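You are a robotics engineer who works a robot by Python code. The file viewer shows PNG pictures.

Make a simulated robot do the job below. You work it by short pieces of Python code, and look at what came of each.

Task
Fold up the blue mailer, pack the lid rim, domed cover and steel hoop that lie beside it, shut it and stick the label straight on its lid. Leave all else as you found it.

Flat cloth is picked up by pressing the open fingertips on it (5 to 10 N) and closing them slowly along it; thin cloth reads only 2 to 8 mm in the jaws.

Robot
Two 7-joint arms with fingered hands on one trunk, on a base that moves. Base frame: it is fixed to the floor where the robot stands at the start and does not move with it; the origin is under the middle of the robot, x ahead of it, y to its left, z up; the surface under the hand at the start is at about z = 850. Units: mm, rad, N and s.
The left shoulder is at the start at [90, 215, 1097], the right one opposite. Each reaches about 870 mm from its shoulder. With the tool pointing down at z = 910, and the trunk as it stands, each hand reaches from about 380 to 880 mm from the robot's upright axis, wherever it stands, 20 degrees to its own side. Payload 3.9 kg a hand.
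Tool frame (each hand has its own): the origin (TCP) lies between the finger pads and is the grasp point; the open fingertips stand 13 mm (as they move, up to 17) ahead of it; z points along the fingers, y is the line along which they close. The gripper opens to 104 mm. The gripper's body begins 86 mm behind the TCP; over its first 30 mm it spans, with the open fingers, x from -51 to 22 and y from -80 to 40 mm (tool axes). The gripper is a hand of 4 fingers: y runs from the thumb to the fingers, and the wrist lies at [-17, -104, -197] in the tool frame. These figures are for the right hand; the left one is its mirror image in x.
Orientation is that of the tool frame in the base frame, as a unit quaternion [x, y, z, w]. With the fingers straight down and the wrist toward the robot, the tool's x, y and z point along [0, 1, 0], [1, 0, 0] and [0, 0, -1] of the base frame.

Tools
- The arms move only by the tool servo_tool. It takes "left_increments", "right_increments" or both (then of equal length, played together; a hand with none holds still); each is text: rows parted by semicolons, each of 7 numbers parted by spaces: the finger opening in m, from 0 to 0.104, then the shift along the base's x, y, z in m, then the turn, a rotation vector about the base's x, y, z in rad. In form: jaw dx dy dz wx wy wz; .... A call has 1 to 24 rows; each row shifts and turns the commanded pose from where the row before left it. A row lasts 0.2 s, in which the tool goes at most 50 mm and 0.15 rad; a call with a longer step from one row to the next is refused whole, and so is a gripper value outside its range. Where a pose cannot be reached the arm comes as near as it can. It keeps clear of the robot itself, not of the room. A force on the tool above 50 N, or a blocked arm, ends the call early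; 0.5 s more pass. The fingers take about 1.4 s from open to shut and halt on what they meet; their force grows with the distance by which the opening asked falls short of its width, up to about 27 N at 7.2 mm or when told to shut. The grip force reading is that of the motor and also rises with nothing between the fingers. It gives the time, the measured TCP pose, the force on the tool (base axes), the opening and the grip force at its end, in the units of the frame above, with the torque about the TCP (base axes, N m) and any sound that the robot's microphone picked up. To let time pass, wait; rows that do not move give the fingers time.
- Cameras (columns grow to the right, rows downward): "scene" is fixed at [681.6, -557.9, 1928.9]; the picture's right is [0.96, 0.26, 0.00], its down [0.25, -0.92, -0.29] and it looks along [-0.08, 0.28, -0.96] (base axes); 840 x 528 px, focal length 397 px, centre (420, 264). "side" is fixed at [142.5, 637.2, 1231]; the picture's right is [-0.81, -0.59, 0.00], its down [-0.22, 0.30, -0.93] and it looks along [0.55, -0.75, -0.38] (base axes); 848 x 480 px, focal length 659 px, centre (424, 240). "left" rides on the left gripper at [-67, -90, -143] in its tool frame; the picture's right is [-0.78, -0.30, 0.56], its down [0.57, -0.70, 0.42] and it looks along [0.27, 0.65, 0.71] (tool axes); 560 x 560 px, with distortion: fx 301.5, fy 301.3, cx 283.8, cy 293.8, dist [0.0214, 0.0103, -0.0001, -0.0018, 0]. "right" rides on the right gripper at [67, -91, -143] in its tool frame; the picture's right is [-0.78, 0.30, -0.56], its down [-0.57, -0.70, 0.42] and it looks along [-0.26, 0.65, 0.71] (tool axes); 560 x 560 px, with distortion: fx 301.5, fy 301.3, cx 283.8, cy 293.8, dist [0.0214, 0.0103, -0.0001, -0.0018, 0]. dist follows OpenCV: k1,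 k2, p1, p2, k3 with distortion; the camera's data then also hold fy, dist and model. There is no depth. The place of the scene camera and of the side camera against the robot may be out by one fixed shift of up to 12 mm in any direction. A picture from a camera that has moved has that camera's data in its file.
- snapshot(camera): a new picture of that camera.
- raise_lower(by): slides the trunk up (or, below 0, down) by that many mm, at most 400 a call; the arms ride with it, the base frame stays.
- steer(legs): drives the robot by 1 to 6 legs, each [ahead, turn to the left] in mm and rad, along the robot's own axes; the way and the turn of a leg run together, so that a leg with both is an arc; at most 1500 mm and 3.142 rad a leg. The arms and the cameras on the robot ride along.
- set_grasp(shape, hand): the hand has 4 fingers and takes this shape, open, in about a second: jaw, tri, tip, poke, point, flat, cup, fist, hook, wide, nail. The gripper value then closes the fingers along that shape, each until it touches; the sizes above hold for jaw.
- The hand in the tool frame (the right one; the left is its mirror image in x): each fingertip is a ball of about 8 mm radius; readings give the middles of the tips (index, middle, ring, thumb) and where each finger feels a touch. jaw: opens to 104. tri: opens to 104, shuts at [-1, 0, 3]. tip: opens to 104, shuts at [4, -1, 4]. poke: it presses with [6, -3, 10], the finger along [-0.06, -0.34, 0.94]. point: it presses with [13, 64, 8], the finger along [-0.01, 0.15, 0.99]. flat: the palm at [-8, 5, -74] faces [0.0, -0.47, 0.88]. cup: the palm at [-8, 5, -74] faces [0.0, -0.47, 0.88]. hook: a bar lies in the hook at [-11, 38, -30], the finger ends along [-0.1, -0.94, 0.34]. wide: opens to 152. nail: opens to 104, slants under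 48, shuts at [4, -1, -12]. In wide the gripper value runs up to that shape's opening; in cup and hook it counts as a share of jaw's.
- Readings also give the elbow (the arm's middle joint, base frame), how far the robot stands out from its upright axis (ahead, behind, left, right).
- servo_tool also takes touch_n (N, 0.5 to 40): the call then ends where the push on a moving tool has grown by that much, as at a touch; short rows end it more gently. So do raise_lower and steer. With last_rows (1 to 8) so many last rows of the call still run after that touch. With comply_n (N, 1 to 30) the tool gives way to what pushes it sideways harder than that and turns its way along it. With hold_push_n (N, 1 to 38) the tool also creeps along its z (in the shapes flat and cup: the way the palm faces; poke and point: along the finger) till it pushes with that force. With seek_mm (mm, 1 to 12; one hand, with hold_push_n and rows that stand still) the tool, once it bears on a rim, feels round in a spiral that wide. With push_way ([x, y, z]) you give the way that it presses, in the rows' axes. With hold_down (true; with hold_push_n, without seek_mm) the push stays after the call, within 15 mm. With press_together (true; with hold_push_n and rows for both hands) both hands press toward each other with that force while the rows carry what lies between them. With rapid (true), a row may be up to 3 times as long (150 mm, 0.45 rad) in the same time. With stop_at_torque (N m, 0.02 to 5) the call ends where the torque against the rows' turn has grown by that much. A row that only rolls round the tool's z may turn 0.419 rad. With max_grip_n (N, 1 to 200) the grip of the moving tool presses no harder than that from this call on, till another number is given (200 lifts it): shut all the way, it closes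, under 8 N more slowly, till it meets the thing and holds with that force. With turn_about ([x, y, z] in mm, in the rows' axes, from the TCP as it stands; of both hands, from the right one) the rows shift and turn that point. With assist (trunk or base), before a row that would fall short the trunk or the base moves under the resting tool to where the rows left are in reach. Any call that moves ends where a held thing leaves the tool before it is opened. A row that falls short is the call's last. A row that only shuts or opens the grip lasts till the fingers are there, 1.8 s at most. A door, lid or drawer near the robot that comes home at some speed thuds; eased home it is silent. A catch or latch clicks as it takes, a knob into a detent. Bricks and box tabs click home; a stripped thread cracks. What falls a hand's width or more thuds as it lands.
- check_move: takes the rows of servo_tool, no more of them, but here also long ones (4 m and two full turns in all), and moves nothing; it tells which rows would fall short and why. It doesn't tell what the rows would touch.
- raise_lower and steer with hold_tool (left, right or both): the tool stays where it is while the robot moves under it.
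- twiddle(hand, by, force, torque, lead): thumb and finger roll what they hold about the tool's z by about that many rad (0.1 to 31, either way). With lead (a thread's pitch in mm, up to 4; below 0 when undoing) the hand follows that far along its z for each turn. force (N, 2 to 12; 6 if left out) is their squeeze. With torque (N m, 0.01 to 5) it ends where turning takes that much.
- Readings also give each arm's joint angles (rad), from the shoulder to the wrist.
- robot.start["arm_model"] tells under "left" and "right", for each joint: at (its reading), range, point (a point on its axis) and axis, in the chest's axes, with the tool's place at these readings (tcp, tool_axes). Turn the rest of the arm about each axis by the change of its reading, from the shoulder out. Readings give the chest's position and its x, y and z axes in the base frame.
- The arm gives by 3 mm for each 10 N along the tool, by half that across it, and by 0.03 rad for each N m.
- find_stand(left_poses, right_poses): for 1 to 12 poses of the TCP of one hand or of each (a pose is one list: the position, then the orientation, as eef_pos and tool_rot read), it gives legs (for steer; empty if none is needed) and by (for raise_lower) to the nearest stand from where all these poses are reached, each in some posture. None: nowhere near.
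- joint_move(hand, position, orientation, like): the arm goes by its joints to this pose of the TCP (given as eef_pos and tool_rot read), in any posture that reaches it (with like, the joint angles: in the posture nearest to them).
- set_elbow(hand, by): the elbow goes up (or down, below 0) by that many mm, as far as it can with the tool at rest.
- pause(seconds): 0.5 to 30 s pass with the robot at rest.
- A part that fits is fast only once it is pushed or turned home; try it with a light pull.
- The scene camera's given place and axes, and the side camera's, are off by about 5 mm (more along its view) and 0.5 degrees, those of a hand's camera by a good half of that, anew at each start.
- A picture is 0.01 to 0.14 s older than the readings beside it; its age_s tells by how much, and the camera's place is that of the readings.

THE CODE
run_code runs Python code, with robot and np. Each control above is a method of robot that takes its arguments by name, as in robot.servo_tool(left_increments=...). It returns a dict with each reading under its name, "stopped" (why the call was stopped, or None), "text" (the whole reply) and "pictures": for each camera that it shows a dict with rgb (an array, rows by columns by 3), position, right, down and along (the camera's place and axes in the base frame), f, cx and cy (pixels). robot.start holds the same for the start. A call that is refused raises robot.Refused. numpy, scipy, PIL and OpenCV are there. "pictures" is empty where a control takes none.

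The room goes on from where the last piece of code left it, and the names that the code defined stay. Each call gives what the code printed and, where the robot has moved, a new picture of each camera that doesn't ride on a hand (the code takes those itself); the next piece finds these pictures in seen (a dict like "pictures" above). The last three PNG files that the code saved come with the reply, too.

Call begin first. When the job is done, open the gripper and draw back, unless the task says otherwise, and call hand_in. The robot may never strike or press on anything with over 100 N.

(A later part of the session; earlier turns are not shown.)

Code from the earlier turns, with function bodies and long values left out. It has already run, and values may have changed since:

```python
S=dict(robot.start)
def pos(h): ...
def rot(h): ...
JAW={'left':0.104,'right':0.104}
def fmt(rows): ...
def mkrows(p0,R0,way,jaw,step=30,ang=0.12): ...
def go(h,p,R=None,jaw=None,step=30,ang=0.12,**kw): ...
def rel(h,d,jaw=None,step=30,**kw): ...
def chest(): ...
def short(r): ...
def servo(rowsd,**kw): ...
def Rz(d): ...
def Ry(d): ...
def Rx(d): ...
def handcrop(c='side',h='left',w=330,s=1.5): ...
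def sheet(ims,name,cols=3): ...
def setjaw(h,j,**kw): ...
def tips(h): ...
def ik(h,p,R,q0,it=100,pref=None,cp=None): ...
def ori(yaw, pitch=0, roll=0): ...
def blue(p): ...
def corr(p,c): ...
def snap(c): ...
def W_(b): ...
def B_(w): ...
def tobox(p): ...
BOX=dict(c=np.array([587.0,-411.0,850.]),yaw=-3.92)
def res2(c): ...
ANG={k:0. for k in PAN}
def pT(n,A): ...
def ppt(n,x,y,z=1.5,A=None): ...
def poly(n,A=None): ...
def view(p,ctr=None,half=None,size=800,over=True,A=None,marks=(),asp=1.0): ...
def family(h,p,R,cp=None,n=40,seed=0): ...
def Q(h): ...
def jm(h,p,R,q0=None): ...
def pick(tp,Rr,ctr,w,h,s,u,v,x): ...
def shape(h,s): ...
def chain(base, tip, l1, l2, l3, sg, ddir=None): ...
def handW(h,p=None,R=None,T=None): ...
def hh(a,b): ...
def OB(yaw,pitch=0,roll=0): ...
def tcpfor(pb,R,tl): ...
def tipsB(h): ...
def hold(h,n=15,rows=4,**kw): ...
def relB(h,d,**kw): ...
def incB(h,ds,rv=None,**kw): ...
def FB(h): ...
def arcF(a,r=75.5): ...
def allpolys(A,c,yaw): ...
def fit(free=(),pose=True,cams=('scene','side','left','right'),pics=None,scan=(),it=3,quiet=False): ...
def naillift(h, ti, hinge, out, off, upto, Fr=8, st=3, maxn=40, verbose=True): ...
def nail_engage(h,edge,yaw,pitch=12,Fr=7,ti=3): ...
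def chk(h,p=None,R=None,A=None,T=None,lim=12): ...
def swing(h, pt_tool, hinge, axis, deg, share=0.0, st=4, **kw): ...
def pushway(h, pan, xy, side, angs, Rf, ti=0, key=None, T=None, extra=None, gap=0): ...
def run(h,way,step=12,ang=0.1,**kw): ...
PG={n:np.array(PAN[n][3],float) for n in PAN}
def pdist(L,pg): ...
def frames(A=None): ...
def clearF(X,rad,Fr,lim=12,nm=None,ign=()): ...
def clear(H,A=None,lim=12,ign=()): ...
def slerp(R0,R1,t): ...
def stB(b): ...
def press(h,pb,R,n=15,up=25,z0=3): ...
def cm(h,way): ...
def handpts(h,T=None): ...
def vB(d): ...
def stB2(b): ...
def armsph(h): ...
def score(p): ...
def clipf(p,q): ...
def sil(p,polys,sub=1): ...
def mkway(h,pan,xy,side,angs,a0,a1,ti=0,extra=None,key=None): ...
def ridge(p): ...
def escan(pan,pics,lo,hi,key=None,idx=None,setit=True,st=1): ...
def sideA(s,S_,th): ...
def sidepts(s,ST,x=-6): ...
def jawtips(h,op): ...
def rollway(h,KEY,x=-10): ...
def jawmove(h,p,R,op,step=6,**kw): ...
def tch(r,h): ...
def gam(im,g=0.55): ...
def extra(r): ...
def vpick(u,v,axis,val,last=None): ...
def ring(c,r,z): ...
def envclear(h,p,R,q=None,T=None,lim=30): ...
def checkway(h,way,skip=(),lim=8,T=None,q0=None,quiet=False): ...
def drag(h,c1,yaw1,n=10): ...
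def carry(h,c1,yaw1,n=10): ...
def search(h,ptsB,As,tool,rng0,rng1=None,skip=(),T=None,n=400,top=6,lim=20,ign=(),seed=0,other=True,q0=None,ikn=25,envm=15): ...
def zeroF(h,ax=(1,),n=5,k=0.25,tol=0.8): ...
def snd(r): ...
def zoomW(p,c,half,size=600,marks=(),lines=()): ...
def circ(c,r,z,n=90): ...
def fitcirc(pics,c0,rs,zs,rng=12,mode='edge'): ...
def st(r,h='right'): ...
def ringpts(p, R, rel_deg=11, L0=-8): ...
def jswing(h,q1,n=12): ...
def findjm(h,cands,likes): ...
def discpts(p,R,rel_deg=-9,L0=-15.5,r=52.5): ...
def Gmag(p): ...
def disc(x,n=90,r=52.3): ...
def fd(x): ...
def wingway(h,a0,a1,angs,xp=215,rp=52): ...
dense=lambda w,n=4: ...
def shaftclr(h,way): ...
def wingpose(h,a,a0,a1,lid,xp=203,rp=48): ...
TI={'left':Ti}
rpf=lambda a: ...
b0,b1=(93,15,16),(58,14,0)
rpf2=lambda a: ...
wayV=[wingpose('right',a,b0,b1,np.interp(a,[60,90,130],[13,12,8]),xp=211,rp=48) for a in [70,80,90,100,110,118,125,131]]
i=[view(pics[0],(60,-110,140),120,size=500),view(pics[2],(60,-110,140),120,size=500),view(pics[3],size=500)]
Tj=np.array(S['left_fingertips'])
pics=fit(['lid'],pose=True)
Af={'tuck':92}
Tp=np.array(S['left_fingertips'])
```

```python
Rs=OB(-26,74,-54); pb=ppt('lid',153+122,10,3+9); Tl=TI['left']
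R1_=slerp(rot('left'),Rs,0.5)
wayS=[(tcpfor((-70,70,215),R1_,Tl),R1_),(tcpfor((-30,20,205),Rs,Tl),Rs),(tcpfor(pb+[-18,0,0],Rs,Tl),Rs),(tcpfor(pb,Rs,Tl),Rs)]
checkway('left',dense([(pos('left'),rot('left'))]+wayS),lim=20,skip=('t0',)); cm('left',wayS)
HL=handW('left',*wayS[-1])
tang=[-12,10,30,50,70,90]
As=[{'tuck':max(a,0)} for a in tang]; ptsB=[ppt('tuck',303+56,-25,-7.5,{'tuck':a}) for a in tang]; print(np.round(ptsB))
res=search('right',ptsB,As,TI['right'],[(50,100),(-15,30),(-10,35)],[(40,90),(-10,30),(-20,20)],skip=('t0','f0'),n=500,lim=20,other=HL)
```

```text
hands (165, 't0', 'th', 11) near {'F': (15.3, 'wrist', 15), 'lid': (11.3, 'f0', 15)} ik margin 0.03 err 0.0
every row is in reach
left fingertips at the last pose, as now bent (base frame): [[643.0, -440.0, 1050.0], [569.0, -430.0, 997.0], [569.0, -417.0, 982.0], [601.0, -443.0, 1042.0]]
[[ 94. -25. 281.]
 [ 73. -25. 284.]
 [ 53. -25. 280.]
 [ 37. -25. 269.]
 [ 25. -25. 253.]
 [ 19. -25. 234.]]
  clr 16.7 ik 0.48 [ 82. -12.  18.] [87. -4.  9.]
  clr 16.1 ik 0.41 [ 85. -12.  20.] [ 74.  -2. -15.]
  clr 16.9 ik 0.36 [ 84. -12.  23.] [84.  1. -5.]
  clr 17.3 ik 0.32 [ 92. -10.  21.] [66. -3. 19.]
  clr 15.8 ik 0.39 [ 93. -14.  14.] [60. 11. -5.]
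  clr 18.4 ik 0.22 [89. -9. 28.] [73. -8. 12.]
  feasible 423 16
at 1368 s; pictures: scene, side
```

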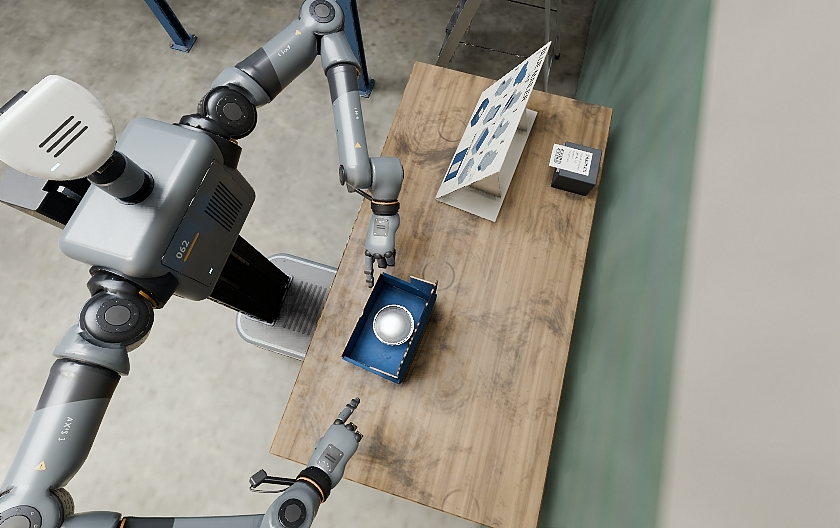

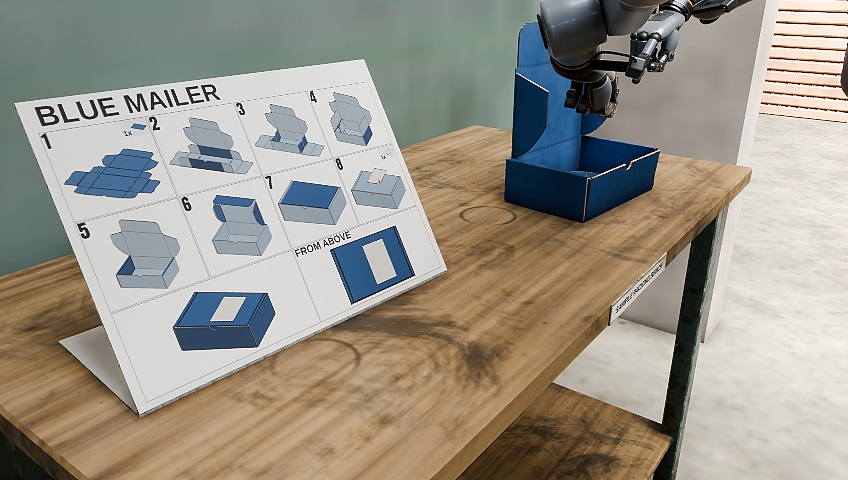

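```python
Rs=OB(-26,71,-54); pb=ppt('lid',153+120,0,3+9)
R1_=slerp(rot('left'),Rs,0.5)
wayS=[(tcpfor((-70,70,220),R1_,Tl),R1_),(tcpfor((-30,15,208),Rs,Tl),Rs),(tcpfor(pb+[-18,0,0],Rs,Tl),Rs),(tcpfor(pb+[-2,0,0],Rs,Tl),Rs)]
checkway('left',[w+({'tuck':90},) for w in wayS[-1:]],lim=25,skip=('t0',))
r=run('left',wayS[:3],step=14,ang=0.09); r=run('left',wayS[3:],step=4); st(r,'left'); print(tipsB('left')[0],Q('left'),S['left_elbow'])
c0,c1=(82,-10,18),(82,-3,6); Tr=TI['right']
def tuckpose(a,lid=None,rp=57,y=-5):
    R_=slerp(OB(*c0),OB(*c1),np.clip(a/90,0,1)); A_={'tuck':a,'lid':ANG['lid'] if lid is None else lid}
    return (tcpfor(ppt('tuck',303+rp,y,-7.5,A_),R_,Tr),R_,{**A_,'tuck':max(a,0)})
wayT=[tuckpose(a) for a in [-14,0,10,20,30,40,50,60,70,80,88]]
R0=OB(*c0); app=[(tcpfor((10,-170,300),OB(80,0,8),Tr),OB(80,0,8)),(tcpfor((70,-100,335),R0,Tr),R0),(tcpfor((100,-20,325),R0,Tr),R0)]
checkway('right',dense([(pos('right'),rot('right'))]+app+wayT[:1]),lim=20); checkway('right',wayT,skip=('t0',),lim=15)
rows=mkrows(pos('right'),rot('right'),[w[:2] for w in app+wayT],JAW['right'],step=4000,ang=3); t=robot.check_move(right_increments=fmt(rows[:24]))['text']; print(t)
if 'every row' in t: r=run('right',app+wayT[:1],step=16); st(r)
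pics=fit(['lid'],pose=True)
sheet([view(pics[0],(0,0,160),200,size=600),view(pics[1],(0,0,180),220,size=600),view(pics[2],size=600),view(pics[3],size=600)],'a.png',2)
```

```text
hands (158, 't0', 'th', 0) near {'F': (19.7, 'wrist', 0), 'lid': (12.6, 'f0', 0), 'tuck': (12.1, 'f0', 0)} ik margin 0.09 err 0.0
None [ 600.8 -476.3 1000.8] w 96.1 gf 0.0 [-1.1 -0.7 -0.4] [[-8.8, 68.8, 5.7], None, None, None] []
[ 63.9  -3.  195.5] [-0.049  0.195 -0.721  2.014  1.847  0.449 -0.86 ] [159.2, -120.7, 962.2]
hands (76, 't0', 't0', 15) near {'tuck': (14.4, 't0', 15)} ik margin 0.41 err 0.0
hands (30, 'f0', 't0', 10) near {'tuck': (6.0, 'f0', 1)} ik margin 0.53 err 0.0
every row is in reach
right fingertips at the last pose, as now bent (base frame): [[594.0, -449.0, 1089.0], [605.0, -522.0, 1146.0], [623.0, -530.0, 1149.0], [583.0, -479.0, 1117.0]]
None [ 670.1 -523.  1139. ] w 0.0 gf 0.0 [ 0.3 -0.2  0. ] None []
box [ 575.7 -440.9] -6.79 {'lid': 5}
at 1382 s; pictures: scene, side, a.png
```

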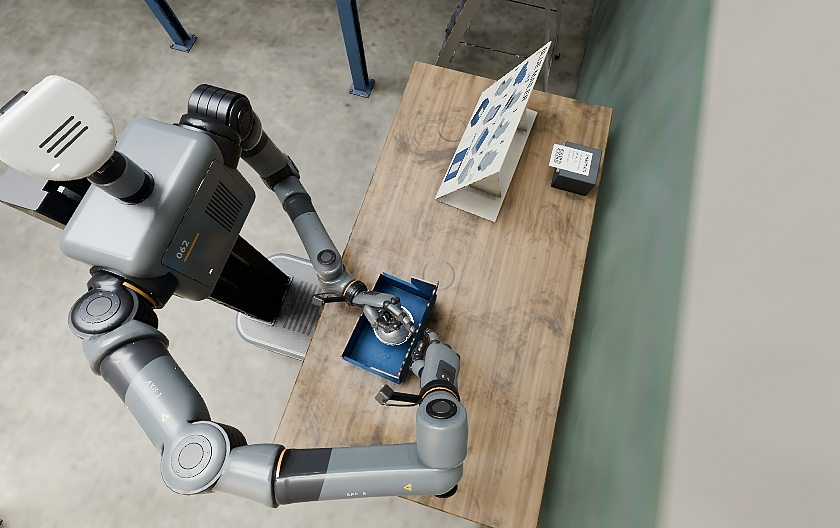

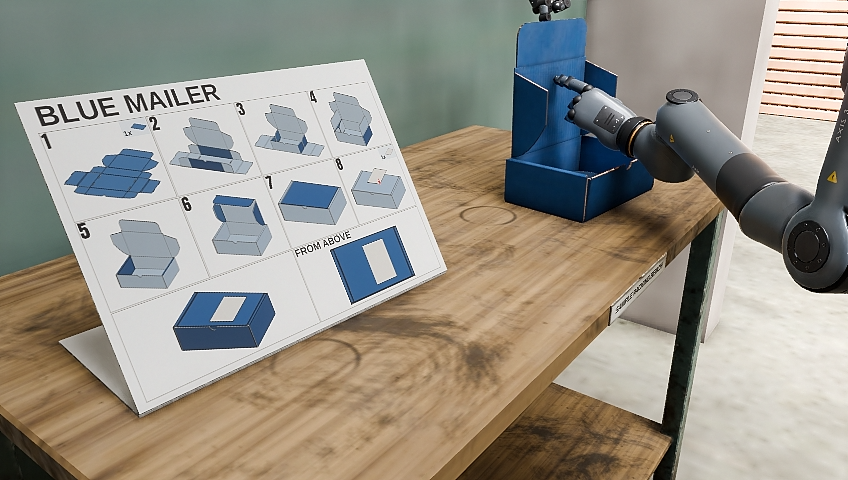

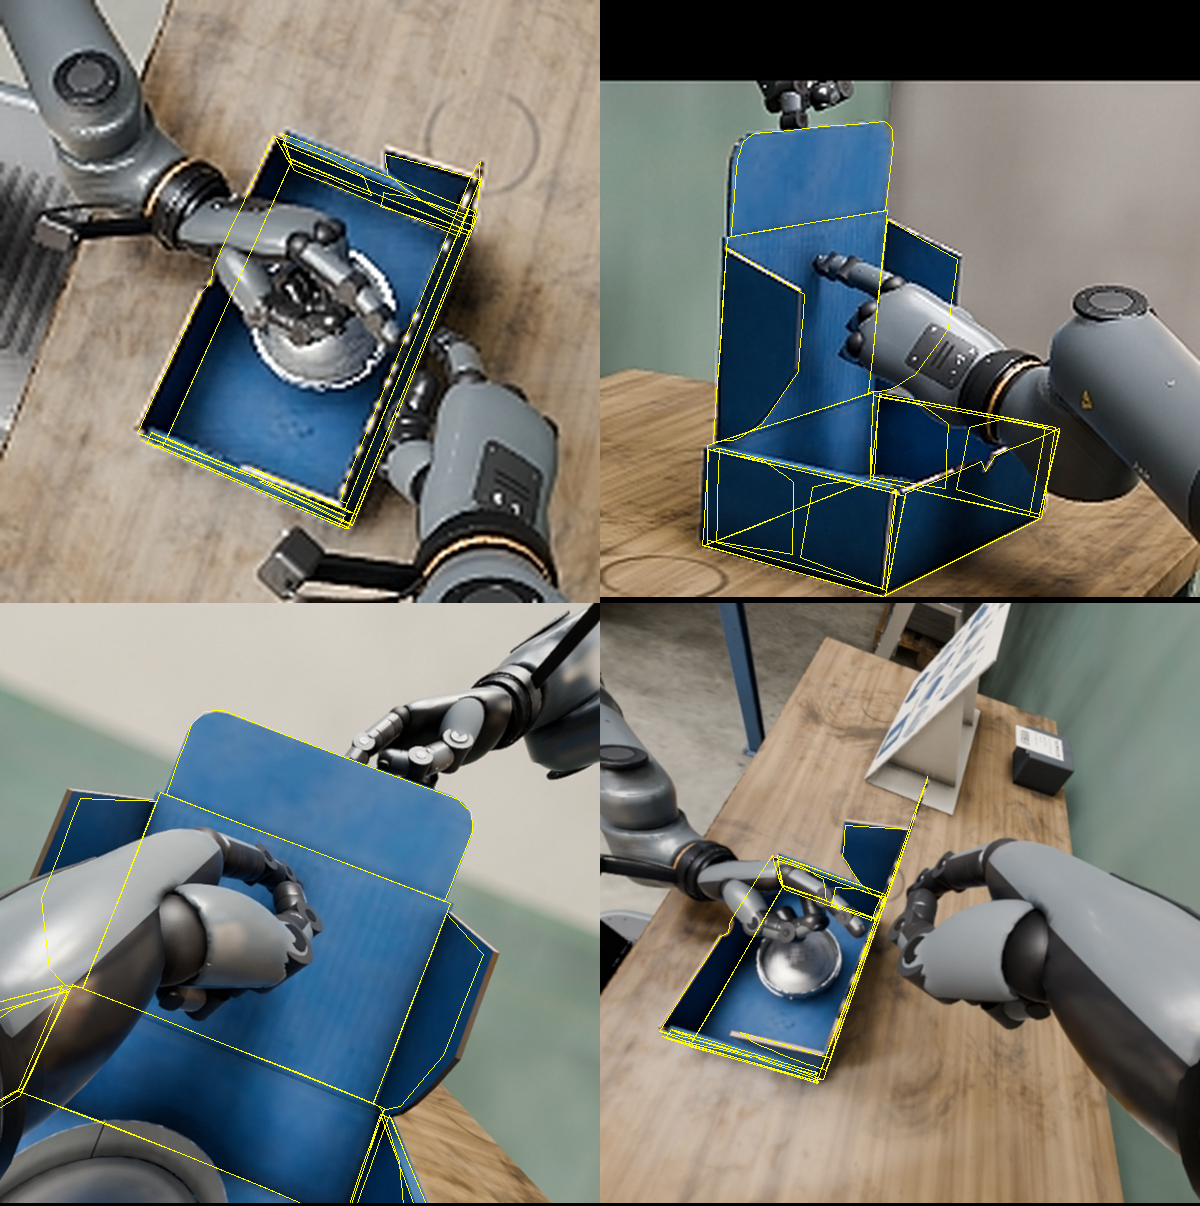

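```python
wayT=[tuckpose(a,lid=ANG['lid']+1) for a in [0,10,20,30,40,50,60,70,80,88]]
for w in wayT[:6]:
    r=run('right',[w],step=4); print(w[2]['tuck'],FB('right'),tipsB('right')[0],tch(r,'right'),'| L',FB('left'),tipsB('left')[0],tch(r,'left'))
    if short(r): break
ANG['tuck']=45
pics=fit(['lid','tuck'],pose=True)
sheet([view(pics[1],(30,0,200),150,size=600),view(pics[2],size=600),view(pics[3],size=600),view(pics[0],(0,0,160),200,size=600)],'a.png',2)
```

```text
0 [-0.3  0.1 -0.2] [ 85.3  -5.7 286. ] ['x', '-', '-', '-'] | L [-1.2  0.1  0.7] [ 64.1  -4.1 196.3] ['x', '-', '-', '-']
10 [ 1.9 -0.3 -0.6] [ 73.7  -7.7 286.4] ['x', '-', '-', '-'] | L [-2.3 -0.9  0. ] [ 63.8  -4.6 195.8] ['x', '-', '-', '-']
20 [ 2.3 -0.2  1.3] [ 66.4  -5.8 282.7] ['x', '-', '-', '-'] | L [-4.4  0.3 -0.7] [ 63.4  -3.1 196. ] ['x', '-', '-', '-']
30 [3.7 0.2 0.3] [ 57.7  -4.8 279.5] ['x', '-', '-', '-'] | L [-3.9 -0.6 -1.6] [ 63.1  -3.7 194.6] ['x', '-', '-', '-']
40 [3.4 0.8 0.2] [ 46.7  -6.3 276.8] ['x', '-', '-', '-'] | L [-2.7 -0.6 -1.2] [ 63.6  -4.2 194.5] ['x', '-', '-', '-']
50 [3.8 0.1 2.7] [ 37.5  -5.5 270.7] ['x', '-', '-', '-'] | L [-5.5  0.4 -3.9] [ 63.4  -3.3 194. ] ['x', '-', '-', '-']
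box [ 607.2 -445.3] -5.66 {'lid': 21, 'tuck': 20}
at 1389 s; pictures: scene, side, a.png
```

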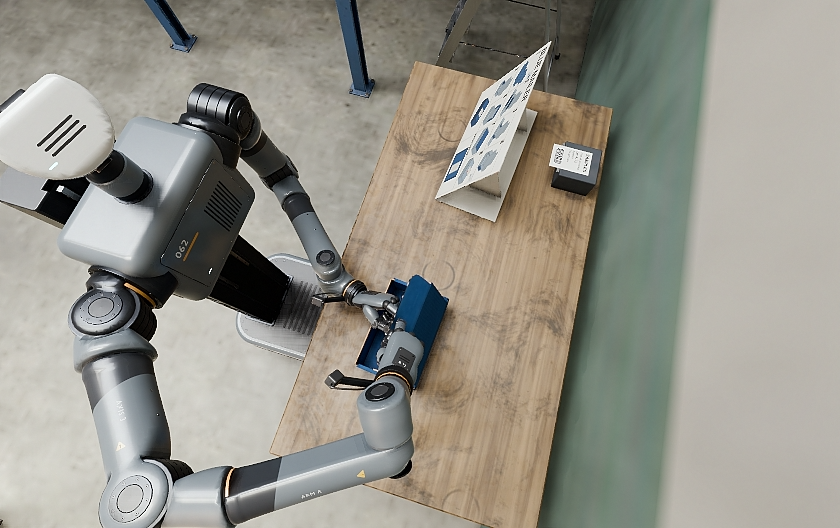

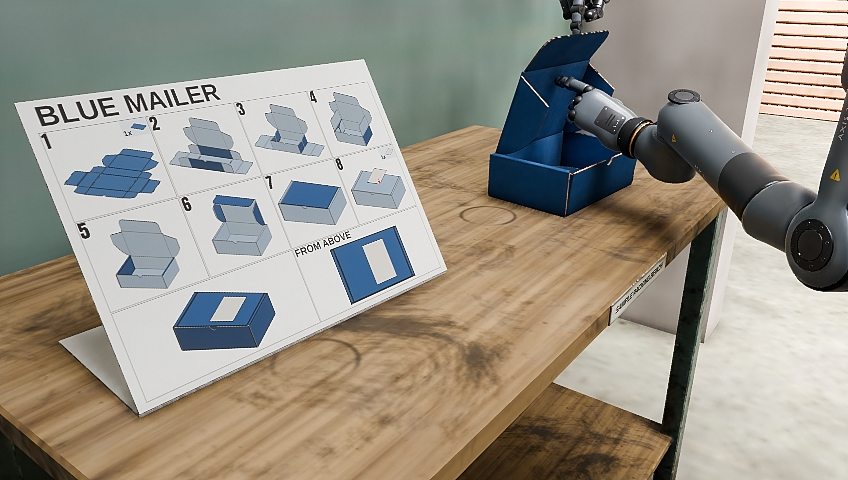

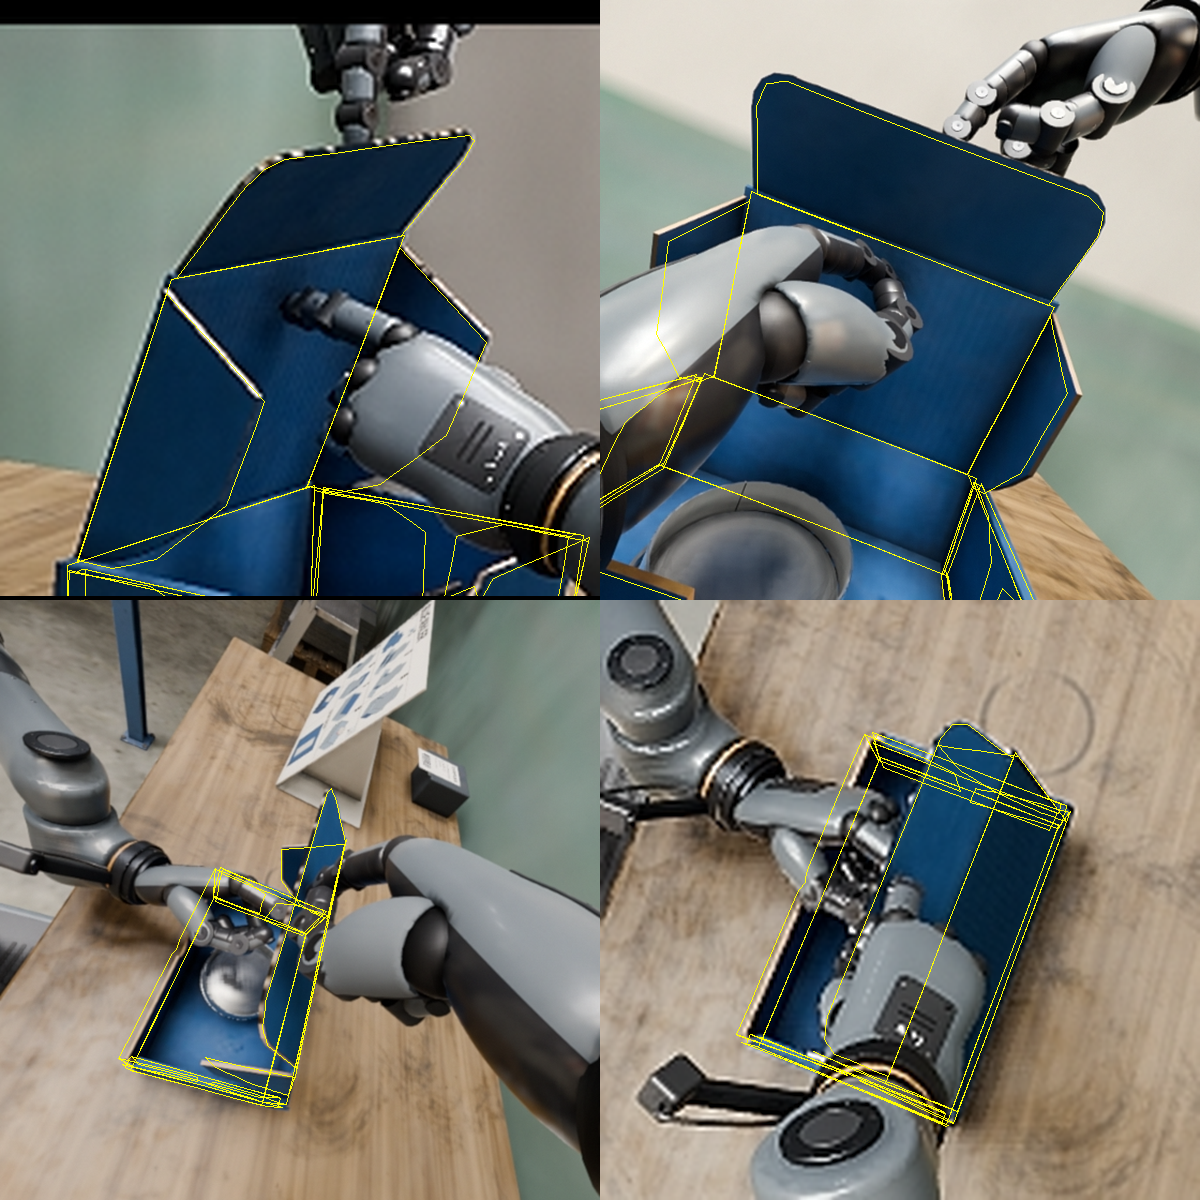

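```python
BOX['c']=BOX['c']+[6,-1,0]; ANG['lid']=24
pics=fit(['lid','tuck'],pose=True,pics=pics)
# lid angle from the backing fingertip, flap angle from the pushing fingertip
def lid_from_tip(pb,side=+1):
    a=np.arange(0,90,0.25); d=[abs((pT('lid',{**ANG,'lid':x})[0].T@(pb-pT('lid',{**ANG,'lid':x})[1]))[2]-(1.5+side*10.5)) for x in a]; return a[int(np.argmin(d))]
def tuck_from_tip(pb,lid):
    a=np.arange(-10,130,0.5); out=[]
    for x in a:
        Rm,t=pT('tuck',{**ANG,'lid':lid,'tuck':x}); q=Rm.T@(pb-t); out.append((abs(q[2]+7.5)+(100 if q[0]<303 else 0),x,q[0]-303))
    return min(out)[1:]
l_=lid_from_tip(tipsB('left')[0]); print(l_,tuck_from_tip(tipsB('right')[0],l_),tipsB('left')[0],tipsB('right')[0])
sheet([view(pics[1],(30,0,150),180,size=600),view(pics[2],size=600),view(pics[3],size=600),view(pics[0],(0,0,100),180,size=600)],'a.png',2)
```

```text
box [ 611.4 -445.9] -5.12 {'lid': 24, 'tuck': 14}
24.5 (np.float64(16.5), np.float64(58.63074442617898)) [ 27.3  -3.4 194. ] [  1.4  -4.8 270.7]
at 1389 s; pictures: a.png
```

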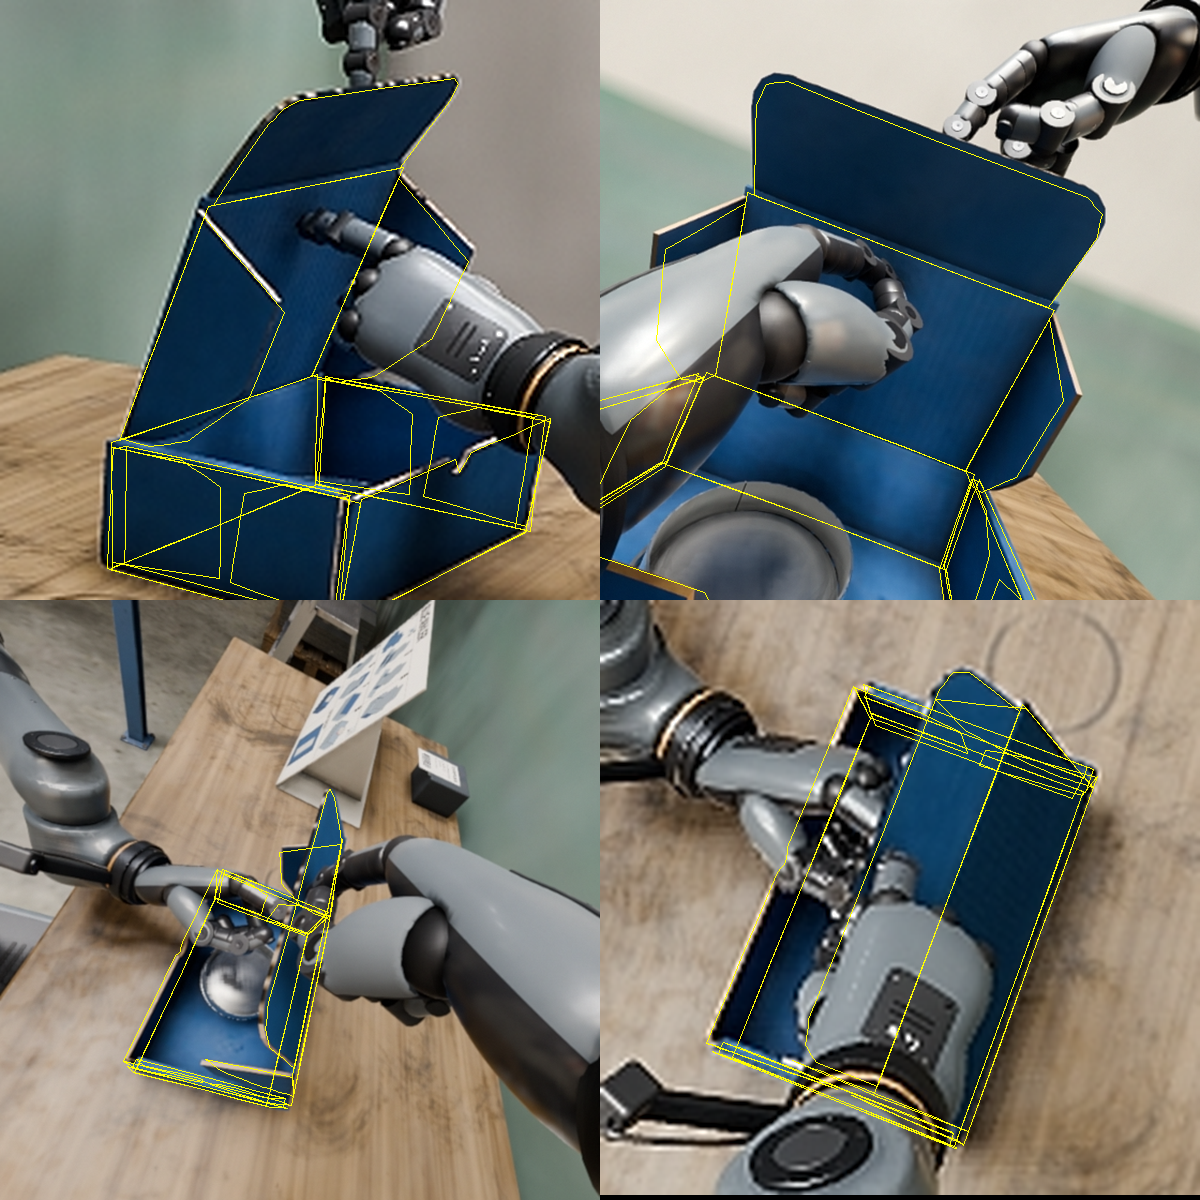

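```python
import datetime, inspect
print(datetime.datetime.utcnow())
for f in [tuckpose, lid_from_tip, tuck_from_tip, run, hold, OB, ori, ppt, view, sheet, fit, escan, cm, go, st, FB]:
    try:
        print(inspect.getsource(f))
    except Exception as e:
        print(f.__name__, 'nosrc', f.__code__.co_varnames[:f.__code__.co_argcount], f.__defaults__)
print(BOX, ANG, PG)
print(tipsB('left')[0], tipsB('right')[0])
ims=[snap(c)['rgb'] for c in ['scene','side','left','right']]
sheet(ims,'a.png',2)
```

```text
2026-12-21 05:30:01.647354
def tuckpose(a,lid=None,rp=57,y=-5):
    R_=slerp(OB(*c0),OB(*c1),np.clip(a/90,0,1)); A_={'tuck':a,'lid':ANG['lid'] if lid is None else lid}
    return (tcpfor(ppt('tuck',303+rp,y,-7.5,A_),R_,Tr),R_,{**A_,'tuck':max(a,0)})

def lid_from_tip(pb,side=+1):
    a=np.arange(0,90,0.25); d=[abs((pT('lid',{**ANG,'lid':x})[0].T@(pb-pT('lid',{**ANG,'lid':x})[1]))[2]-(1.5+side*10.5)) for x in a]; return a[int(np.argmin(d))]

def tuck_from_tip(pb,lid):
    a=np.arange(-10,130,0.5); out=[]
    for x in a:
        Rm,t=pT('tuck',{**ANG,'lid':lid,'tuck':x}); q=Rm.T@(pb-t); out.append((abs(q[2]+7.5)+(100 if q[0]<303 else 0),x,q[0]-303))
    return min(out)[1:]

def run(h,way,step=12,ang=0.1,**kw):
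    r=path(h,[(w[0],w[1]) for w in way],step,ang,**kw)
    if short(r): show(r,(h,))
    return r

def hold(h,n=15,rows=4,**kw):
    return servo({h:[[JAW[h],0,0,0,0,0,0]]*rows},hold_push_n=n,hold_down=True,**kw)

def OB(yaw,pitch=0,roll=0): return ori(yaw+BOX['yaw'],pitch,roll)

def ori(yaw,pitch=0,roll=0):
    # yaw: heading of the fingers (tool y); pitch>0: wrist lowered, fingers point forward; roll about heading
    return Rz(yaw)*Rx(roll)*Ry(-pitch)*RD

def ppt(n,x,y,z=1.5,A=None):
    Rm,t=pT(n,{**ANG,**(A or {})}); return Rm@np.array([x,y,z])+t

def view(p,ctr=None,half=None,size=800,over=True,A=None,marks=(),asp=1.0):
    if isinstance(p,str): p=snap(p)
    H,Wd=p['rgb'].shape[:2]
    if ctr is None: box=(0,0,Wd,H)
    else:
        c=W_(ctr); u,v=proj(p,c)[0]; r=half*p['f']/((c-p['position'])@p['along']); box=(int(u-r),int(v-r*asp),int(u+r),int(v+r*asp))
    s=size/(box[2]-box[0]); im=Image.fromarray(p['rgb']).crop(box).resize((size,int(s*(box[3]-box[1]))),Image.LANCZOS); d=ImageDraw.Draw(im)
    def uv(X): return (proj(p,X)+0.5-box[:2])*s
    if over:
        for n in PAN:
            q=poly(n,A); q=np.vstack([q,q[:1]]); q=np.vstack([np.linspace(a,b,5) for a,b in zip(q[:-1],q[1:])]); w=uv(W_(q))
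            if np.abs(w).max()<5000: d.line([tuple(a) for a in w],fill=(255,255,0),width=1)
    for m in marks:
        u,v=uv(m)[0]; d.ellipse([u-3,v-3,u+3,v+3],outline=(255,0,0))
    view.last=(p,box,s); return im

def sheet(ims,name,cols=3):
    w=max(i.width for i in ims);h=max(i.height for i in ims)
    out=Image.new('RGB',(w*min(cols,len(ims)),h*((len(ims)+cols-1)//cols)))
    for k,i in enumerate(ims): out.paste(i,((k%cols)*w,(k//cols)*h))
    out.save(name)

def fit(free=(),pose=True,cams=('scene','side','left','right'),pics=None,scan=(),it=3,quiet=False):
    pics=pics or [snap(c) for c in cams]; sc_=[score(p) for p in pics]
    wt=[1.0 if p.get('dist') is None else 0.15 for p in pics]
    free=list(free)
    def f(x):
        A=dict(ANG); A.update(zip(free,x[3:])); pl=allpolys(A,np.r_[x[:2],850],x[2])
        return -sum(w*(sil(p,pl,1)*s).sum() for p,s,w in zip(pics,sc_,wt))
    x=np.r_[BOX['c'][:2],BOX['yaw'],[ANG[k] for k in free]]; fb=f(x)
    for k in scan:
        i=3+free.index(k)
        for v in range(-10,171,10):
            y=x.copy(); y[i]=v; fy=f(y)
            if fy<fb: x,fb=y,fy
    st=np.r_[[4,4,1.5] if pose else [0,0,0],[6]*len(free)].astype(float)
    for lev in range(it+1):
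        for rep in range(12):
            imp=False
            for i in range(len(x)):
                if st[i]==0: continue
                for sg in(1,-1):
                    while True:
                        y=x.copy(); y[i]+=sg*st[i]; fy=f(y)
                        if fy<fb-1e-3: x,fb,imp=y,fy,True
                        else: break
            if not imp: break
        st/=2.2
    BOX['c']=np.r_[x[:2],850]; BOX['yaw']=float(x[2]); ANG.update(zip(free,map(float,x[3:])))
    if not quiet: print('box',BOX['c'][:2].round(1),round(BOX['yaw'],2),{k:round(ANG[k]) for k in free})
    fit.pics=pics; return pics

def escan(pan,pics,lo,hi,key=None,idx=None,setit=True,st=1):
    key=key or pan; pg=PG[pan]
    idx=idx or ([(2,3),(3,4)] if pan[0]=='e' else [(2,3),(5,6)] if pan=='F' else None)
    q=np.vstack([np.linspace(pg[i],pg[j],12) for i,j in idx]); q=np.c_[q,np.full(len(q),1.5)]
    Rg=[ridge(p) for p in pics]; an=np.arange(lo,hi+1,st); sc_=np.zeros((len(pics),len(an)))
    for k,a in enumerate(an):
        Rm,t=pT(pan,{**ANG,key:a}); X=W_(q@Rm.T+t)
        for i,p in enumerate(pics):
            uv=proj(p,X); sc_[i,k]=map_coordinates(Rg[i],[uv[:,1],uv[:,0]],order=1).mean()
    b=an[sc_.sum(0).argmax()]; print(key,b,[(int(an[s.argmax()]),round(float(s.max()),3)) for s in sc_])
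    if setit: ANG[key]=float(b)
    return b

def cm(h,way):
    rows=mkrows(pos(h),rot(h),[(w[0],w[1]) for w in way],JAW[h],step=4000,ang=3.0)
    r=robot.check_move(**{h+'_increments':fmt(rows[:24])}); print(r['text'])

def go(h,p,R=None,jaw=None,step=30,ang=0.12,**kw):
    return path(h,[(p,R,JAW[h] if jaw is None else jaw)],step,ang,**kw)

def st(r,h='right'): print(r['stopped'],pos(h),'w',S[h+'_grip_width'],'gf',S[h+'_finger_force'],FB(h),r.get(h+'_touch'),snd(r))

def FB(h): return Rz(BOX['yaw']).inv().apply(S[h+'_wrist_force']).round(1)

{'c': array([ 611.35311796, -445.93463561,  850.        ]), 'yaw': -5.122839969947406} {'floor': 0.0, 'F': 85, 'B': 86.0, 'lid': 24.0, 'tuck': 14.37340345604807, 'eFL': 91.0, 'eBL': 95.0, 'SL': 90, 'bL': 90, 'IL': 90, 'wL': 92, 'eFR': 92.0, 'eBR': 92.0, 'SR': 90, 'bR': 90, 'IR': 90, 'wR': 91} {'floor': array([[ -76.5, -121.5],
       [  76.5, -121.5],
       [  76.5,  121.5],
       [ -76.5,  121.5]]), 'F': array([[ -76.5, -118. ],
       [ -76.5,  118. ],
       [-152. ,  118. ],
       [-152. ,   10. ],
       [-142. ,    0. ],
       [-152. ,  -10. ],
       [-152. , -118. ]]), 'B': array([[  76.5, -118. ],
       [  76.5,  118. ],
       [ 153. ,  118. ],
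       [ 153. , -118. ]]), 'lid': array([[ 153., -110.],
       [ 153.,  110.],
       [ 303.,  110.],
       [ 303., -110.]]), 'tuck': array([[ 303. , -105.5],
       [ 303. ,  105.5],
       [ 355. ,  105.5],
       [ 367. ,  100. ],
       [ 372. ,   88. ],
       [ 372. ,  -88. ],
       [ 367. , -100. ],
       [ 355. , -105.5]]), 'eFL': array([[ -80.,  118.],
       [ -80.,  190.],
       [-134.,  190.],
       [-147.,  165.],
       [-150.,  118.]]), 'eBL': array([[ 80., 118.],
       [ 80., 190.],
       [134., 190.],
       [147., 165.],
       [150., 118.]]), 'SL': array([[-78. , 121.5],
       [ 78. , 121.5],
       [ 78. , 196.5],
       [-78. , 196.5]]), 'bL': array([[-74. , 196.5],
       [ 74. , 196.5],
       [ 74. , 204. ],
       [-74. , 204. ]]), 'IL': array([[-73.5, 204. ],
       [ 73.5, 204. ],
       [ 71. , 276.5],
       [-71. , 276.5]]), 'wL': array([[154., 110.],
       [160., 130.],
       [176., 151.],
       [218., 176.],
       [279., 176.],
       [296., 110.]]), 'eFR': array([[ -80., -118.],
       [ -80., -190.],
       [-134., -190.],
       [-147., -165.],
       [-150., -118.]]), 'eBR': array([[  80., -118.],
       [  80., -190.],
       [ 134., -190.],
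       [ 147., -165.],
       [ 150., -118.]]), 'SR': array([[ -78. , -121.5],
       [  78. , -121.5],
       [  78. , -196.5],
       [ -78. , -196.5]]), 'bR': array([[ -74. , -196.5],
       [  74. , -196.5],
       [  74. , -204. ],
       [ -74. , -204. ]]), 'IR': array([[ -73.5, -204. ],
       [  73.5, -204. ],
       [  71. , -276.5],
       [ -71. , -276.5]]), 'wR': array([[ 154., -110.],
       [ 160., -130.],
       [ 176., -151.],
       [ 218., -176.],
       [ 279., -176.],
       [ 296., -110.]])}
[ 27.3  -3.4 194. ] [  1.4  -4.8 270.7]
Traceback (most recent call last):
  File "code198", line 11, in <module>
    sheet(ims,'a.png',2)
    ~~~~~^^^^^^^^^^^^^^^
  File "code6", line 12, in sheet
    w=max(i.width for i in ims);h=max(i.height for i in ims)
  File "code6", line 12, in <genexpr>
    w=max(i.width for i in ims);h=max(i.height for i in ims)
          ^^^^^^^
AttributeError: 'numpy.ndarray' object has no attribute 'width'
at 1389 s; pictures: none, as the robot has not moved
```

```python
pics=[snap(c) for c in ['scene','side','left','right']]
sheet([view(pics[0],(0,0,130),260,700),view(pics[1],(0,0,130),260,700),view(pics[2],size=700),view(pics[3],size=700)],'a.png',2)
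print(c0,c1,Tr, FB('left'),FB('right'))
```

```text
(82, -10, 18) (82, -3, 6) [13.3 64.2 -0.5] [-5.5  0.5 -3.9] [ 3.8 -0.1  2.7]
at 1389 s; pictures: a.png
```

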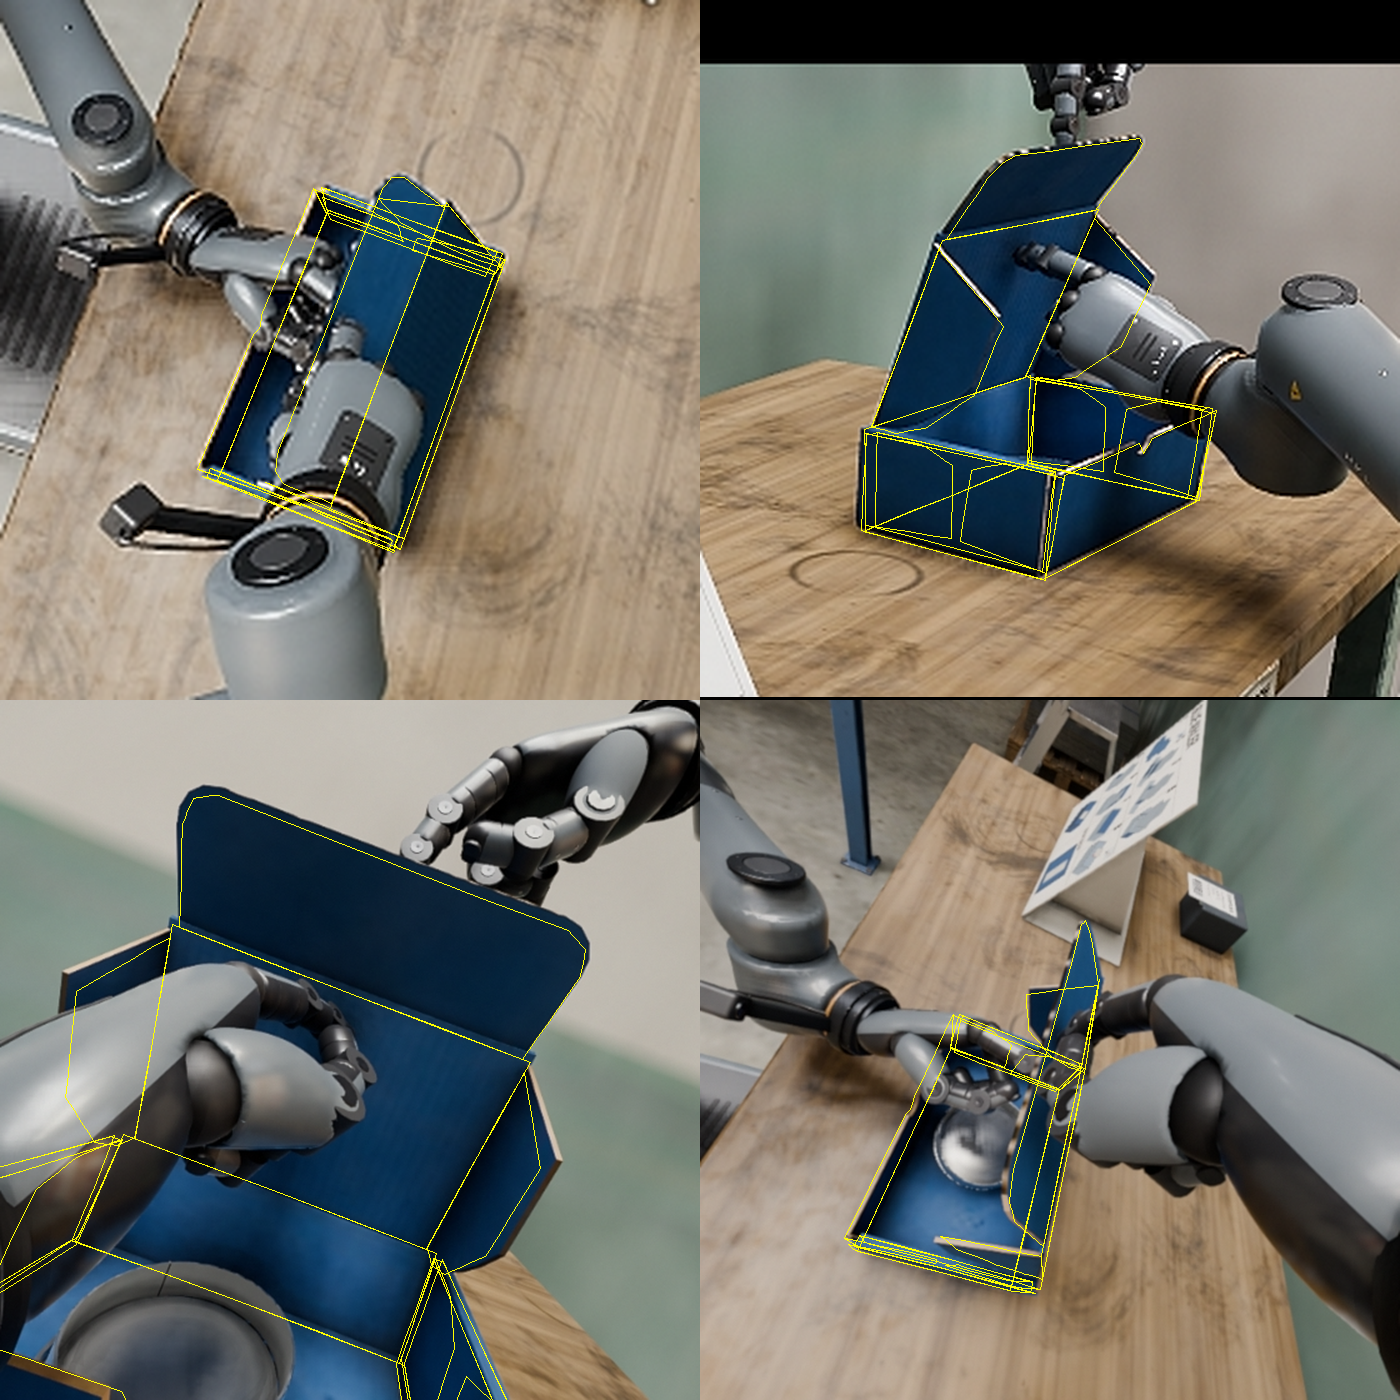

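```python
ANG['lid']=lid_from_tip(tipsB('left')[0]); a,r_=tuck_from_tip(tipsB('right')[0],ANG['lid']); print(ANG['lid'],a,r_)
way=[tuckpose(x) for x in (25,35,45,55,65,75,85)]
checkway('right',way,skip=('index3','index2'),lim=6)
print(shaftclr('right',way))
cm('right',way)
for x in (26,36):
    r=run('right',[tuckpose(x)],step=5,ang=0.05)
    print(x,r['stopped'],tipsB('right')[0],FB('right'),tipsB('left')[0],FB('left'))
pics=fit(free=('lid','tuck'))
sheet([view(pics[0],(0,0,130),260,600),view(pics[1],(0,0,130),260,600),view(pics[2],size=600),view(pics[3],size=600)],'a.png',2)
```

```text
24.5 16.5 58.63074442617898
hands (13, 't3', 't0', 6) near {'tuck': (-1.4, 't0', 3)} ik margin 0.73 err 0.0
[(15, ''), (15, ''), (15, ''), (15, ''), (15, ''), (15, ''), (15, '')]
every row is in reach
right fingertips at the last pose, as now bent (base frame): [[581.0, -452.0, 1060.0], [596.0, -522.0, 1117.0], [615.0, -529.0, 1120.0], [572.0, -481.0, 1088.0]]
26 None [ -6.6  -5.7 265. ] [3.8 0.6 3.5] [ 27.5  -4.2 193.1] [-3.4 -0.7 -3.5]
36 None [-14.   -7.2 257.8] [3.3 0.8 3. ] [ 27.6  -2.8 195.7] [-4.7  0.5 -3.9]
box [ 631.  -446.6] -1.16 {'lid': 30, 'tuck': 23}
at 1391 s; pictures: scene, side, a.png
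```

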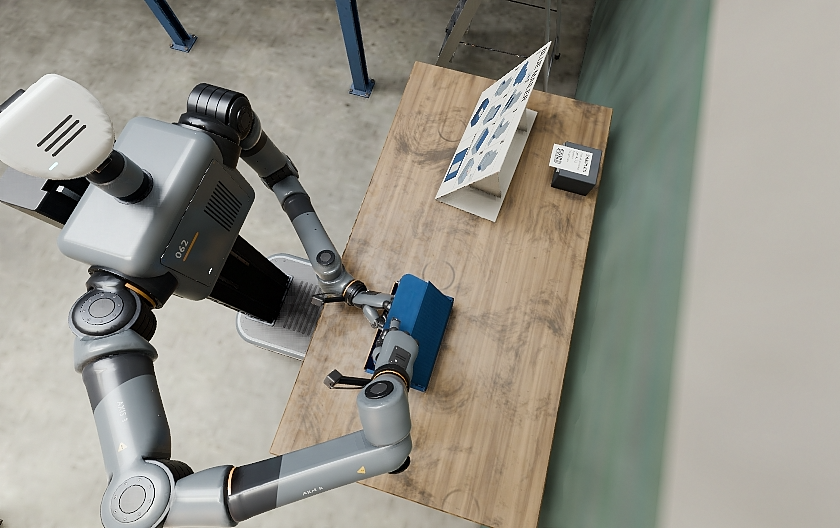

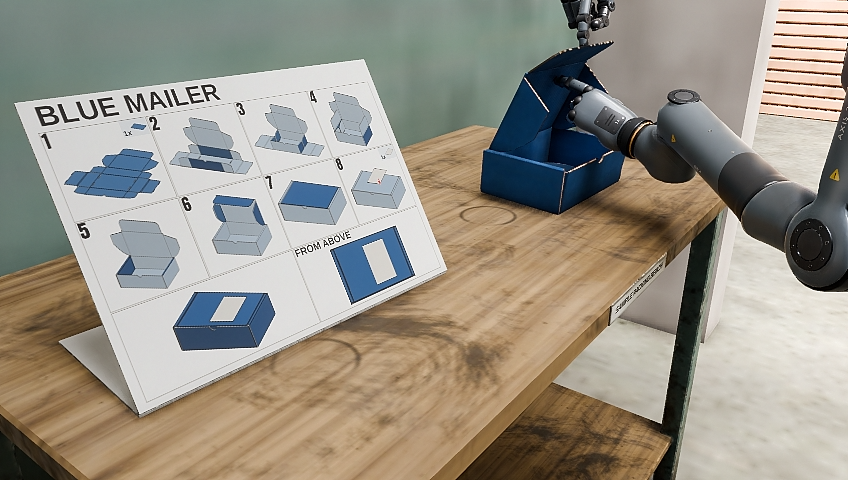

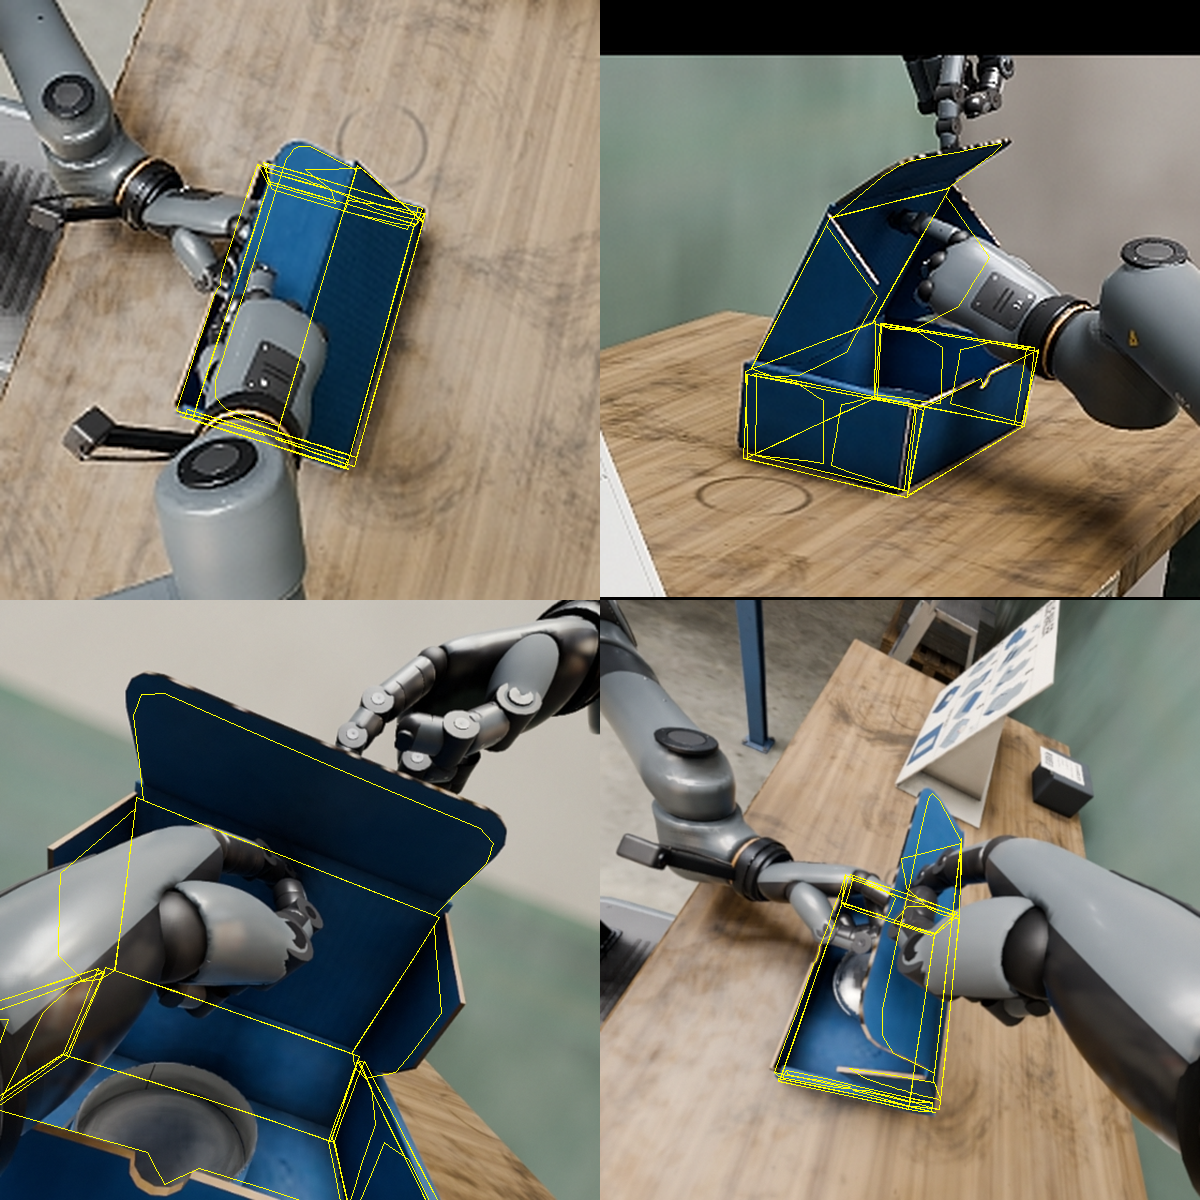

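```python
print(tipsB('left')[0],tipsB('right')[0]); l=lid_from_tip(tipsB('left')[0]); print(l,tuck_from_tip(tipsB('right')[0],l))
sheet([view(pics[1],(0,0,120),190,800,over=False),view(pics[1],(0,0,120),190,800)],'a.png',2)
sheet([view(pics[3],(0,0,120),150,800,over=False),view(pics[3],(0,0,120),150,800)],'b.png',2)
```

```text
[  7.7  -4.5 195.7] [-34.1  -6.  257.8]
31.75 (np.float64(24.5), np.float64(65.36624227141738))
at 1391 s; pictures: a.png, b.png
```

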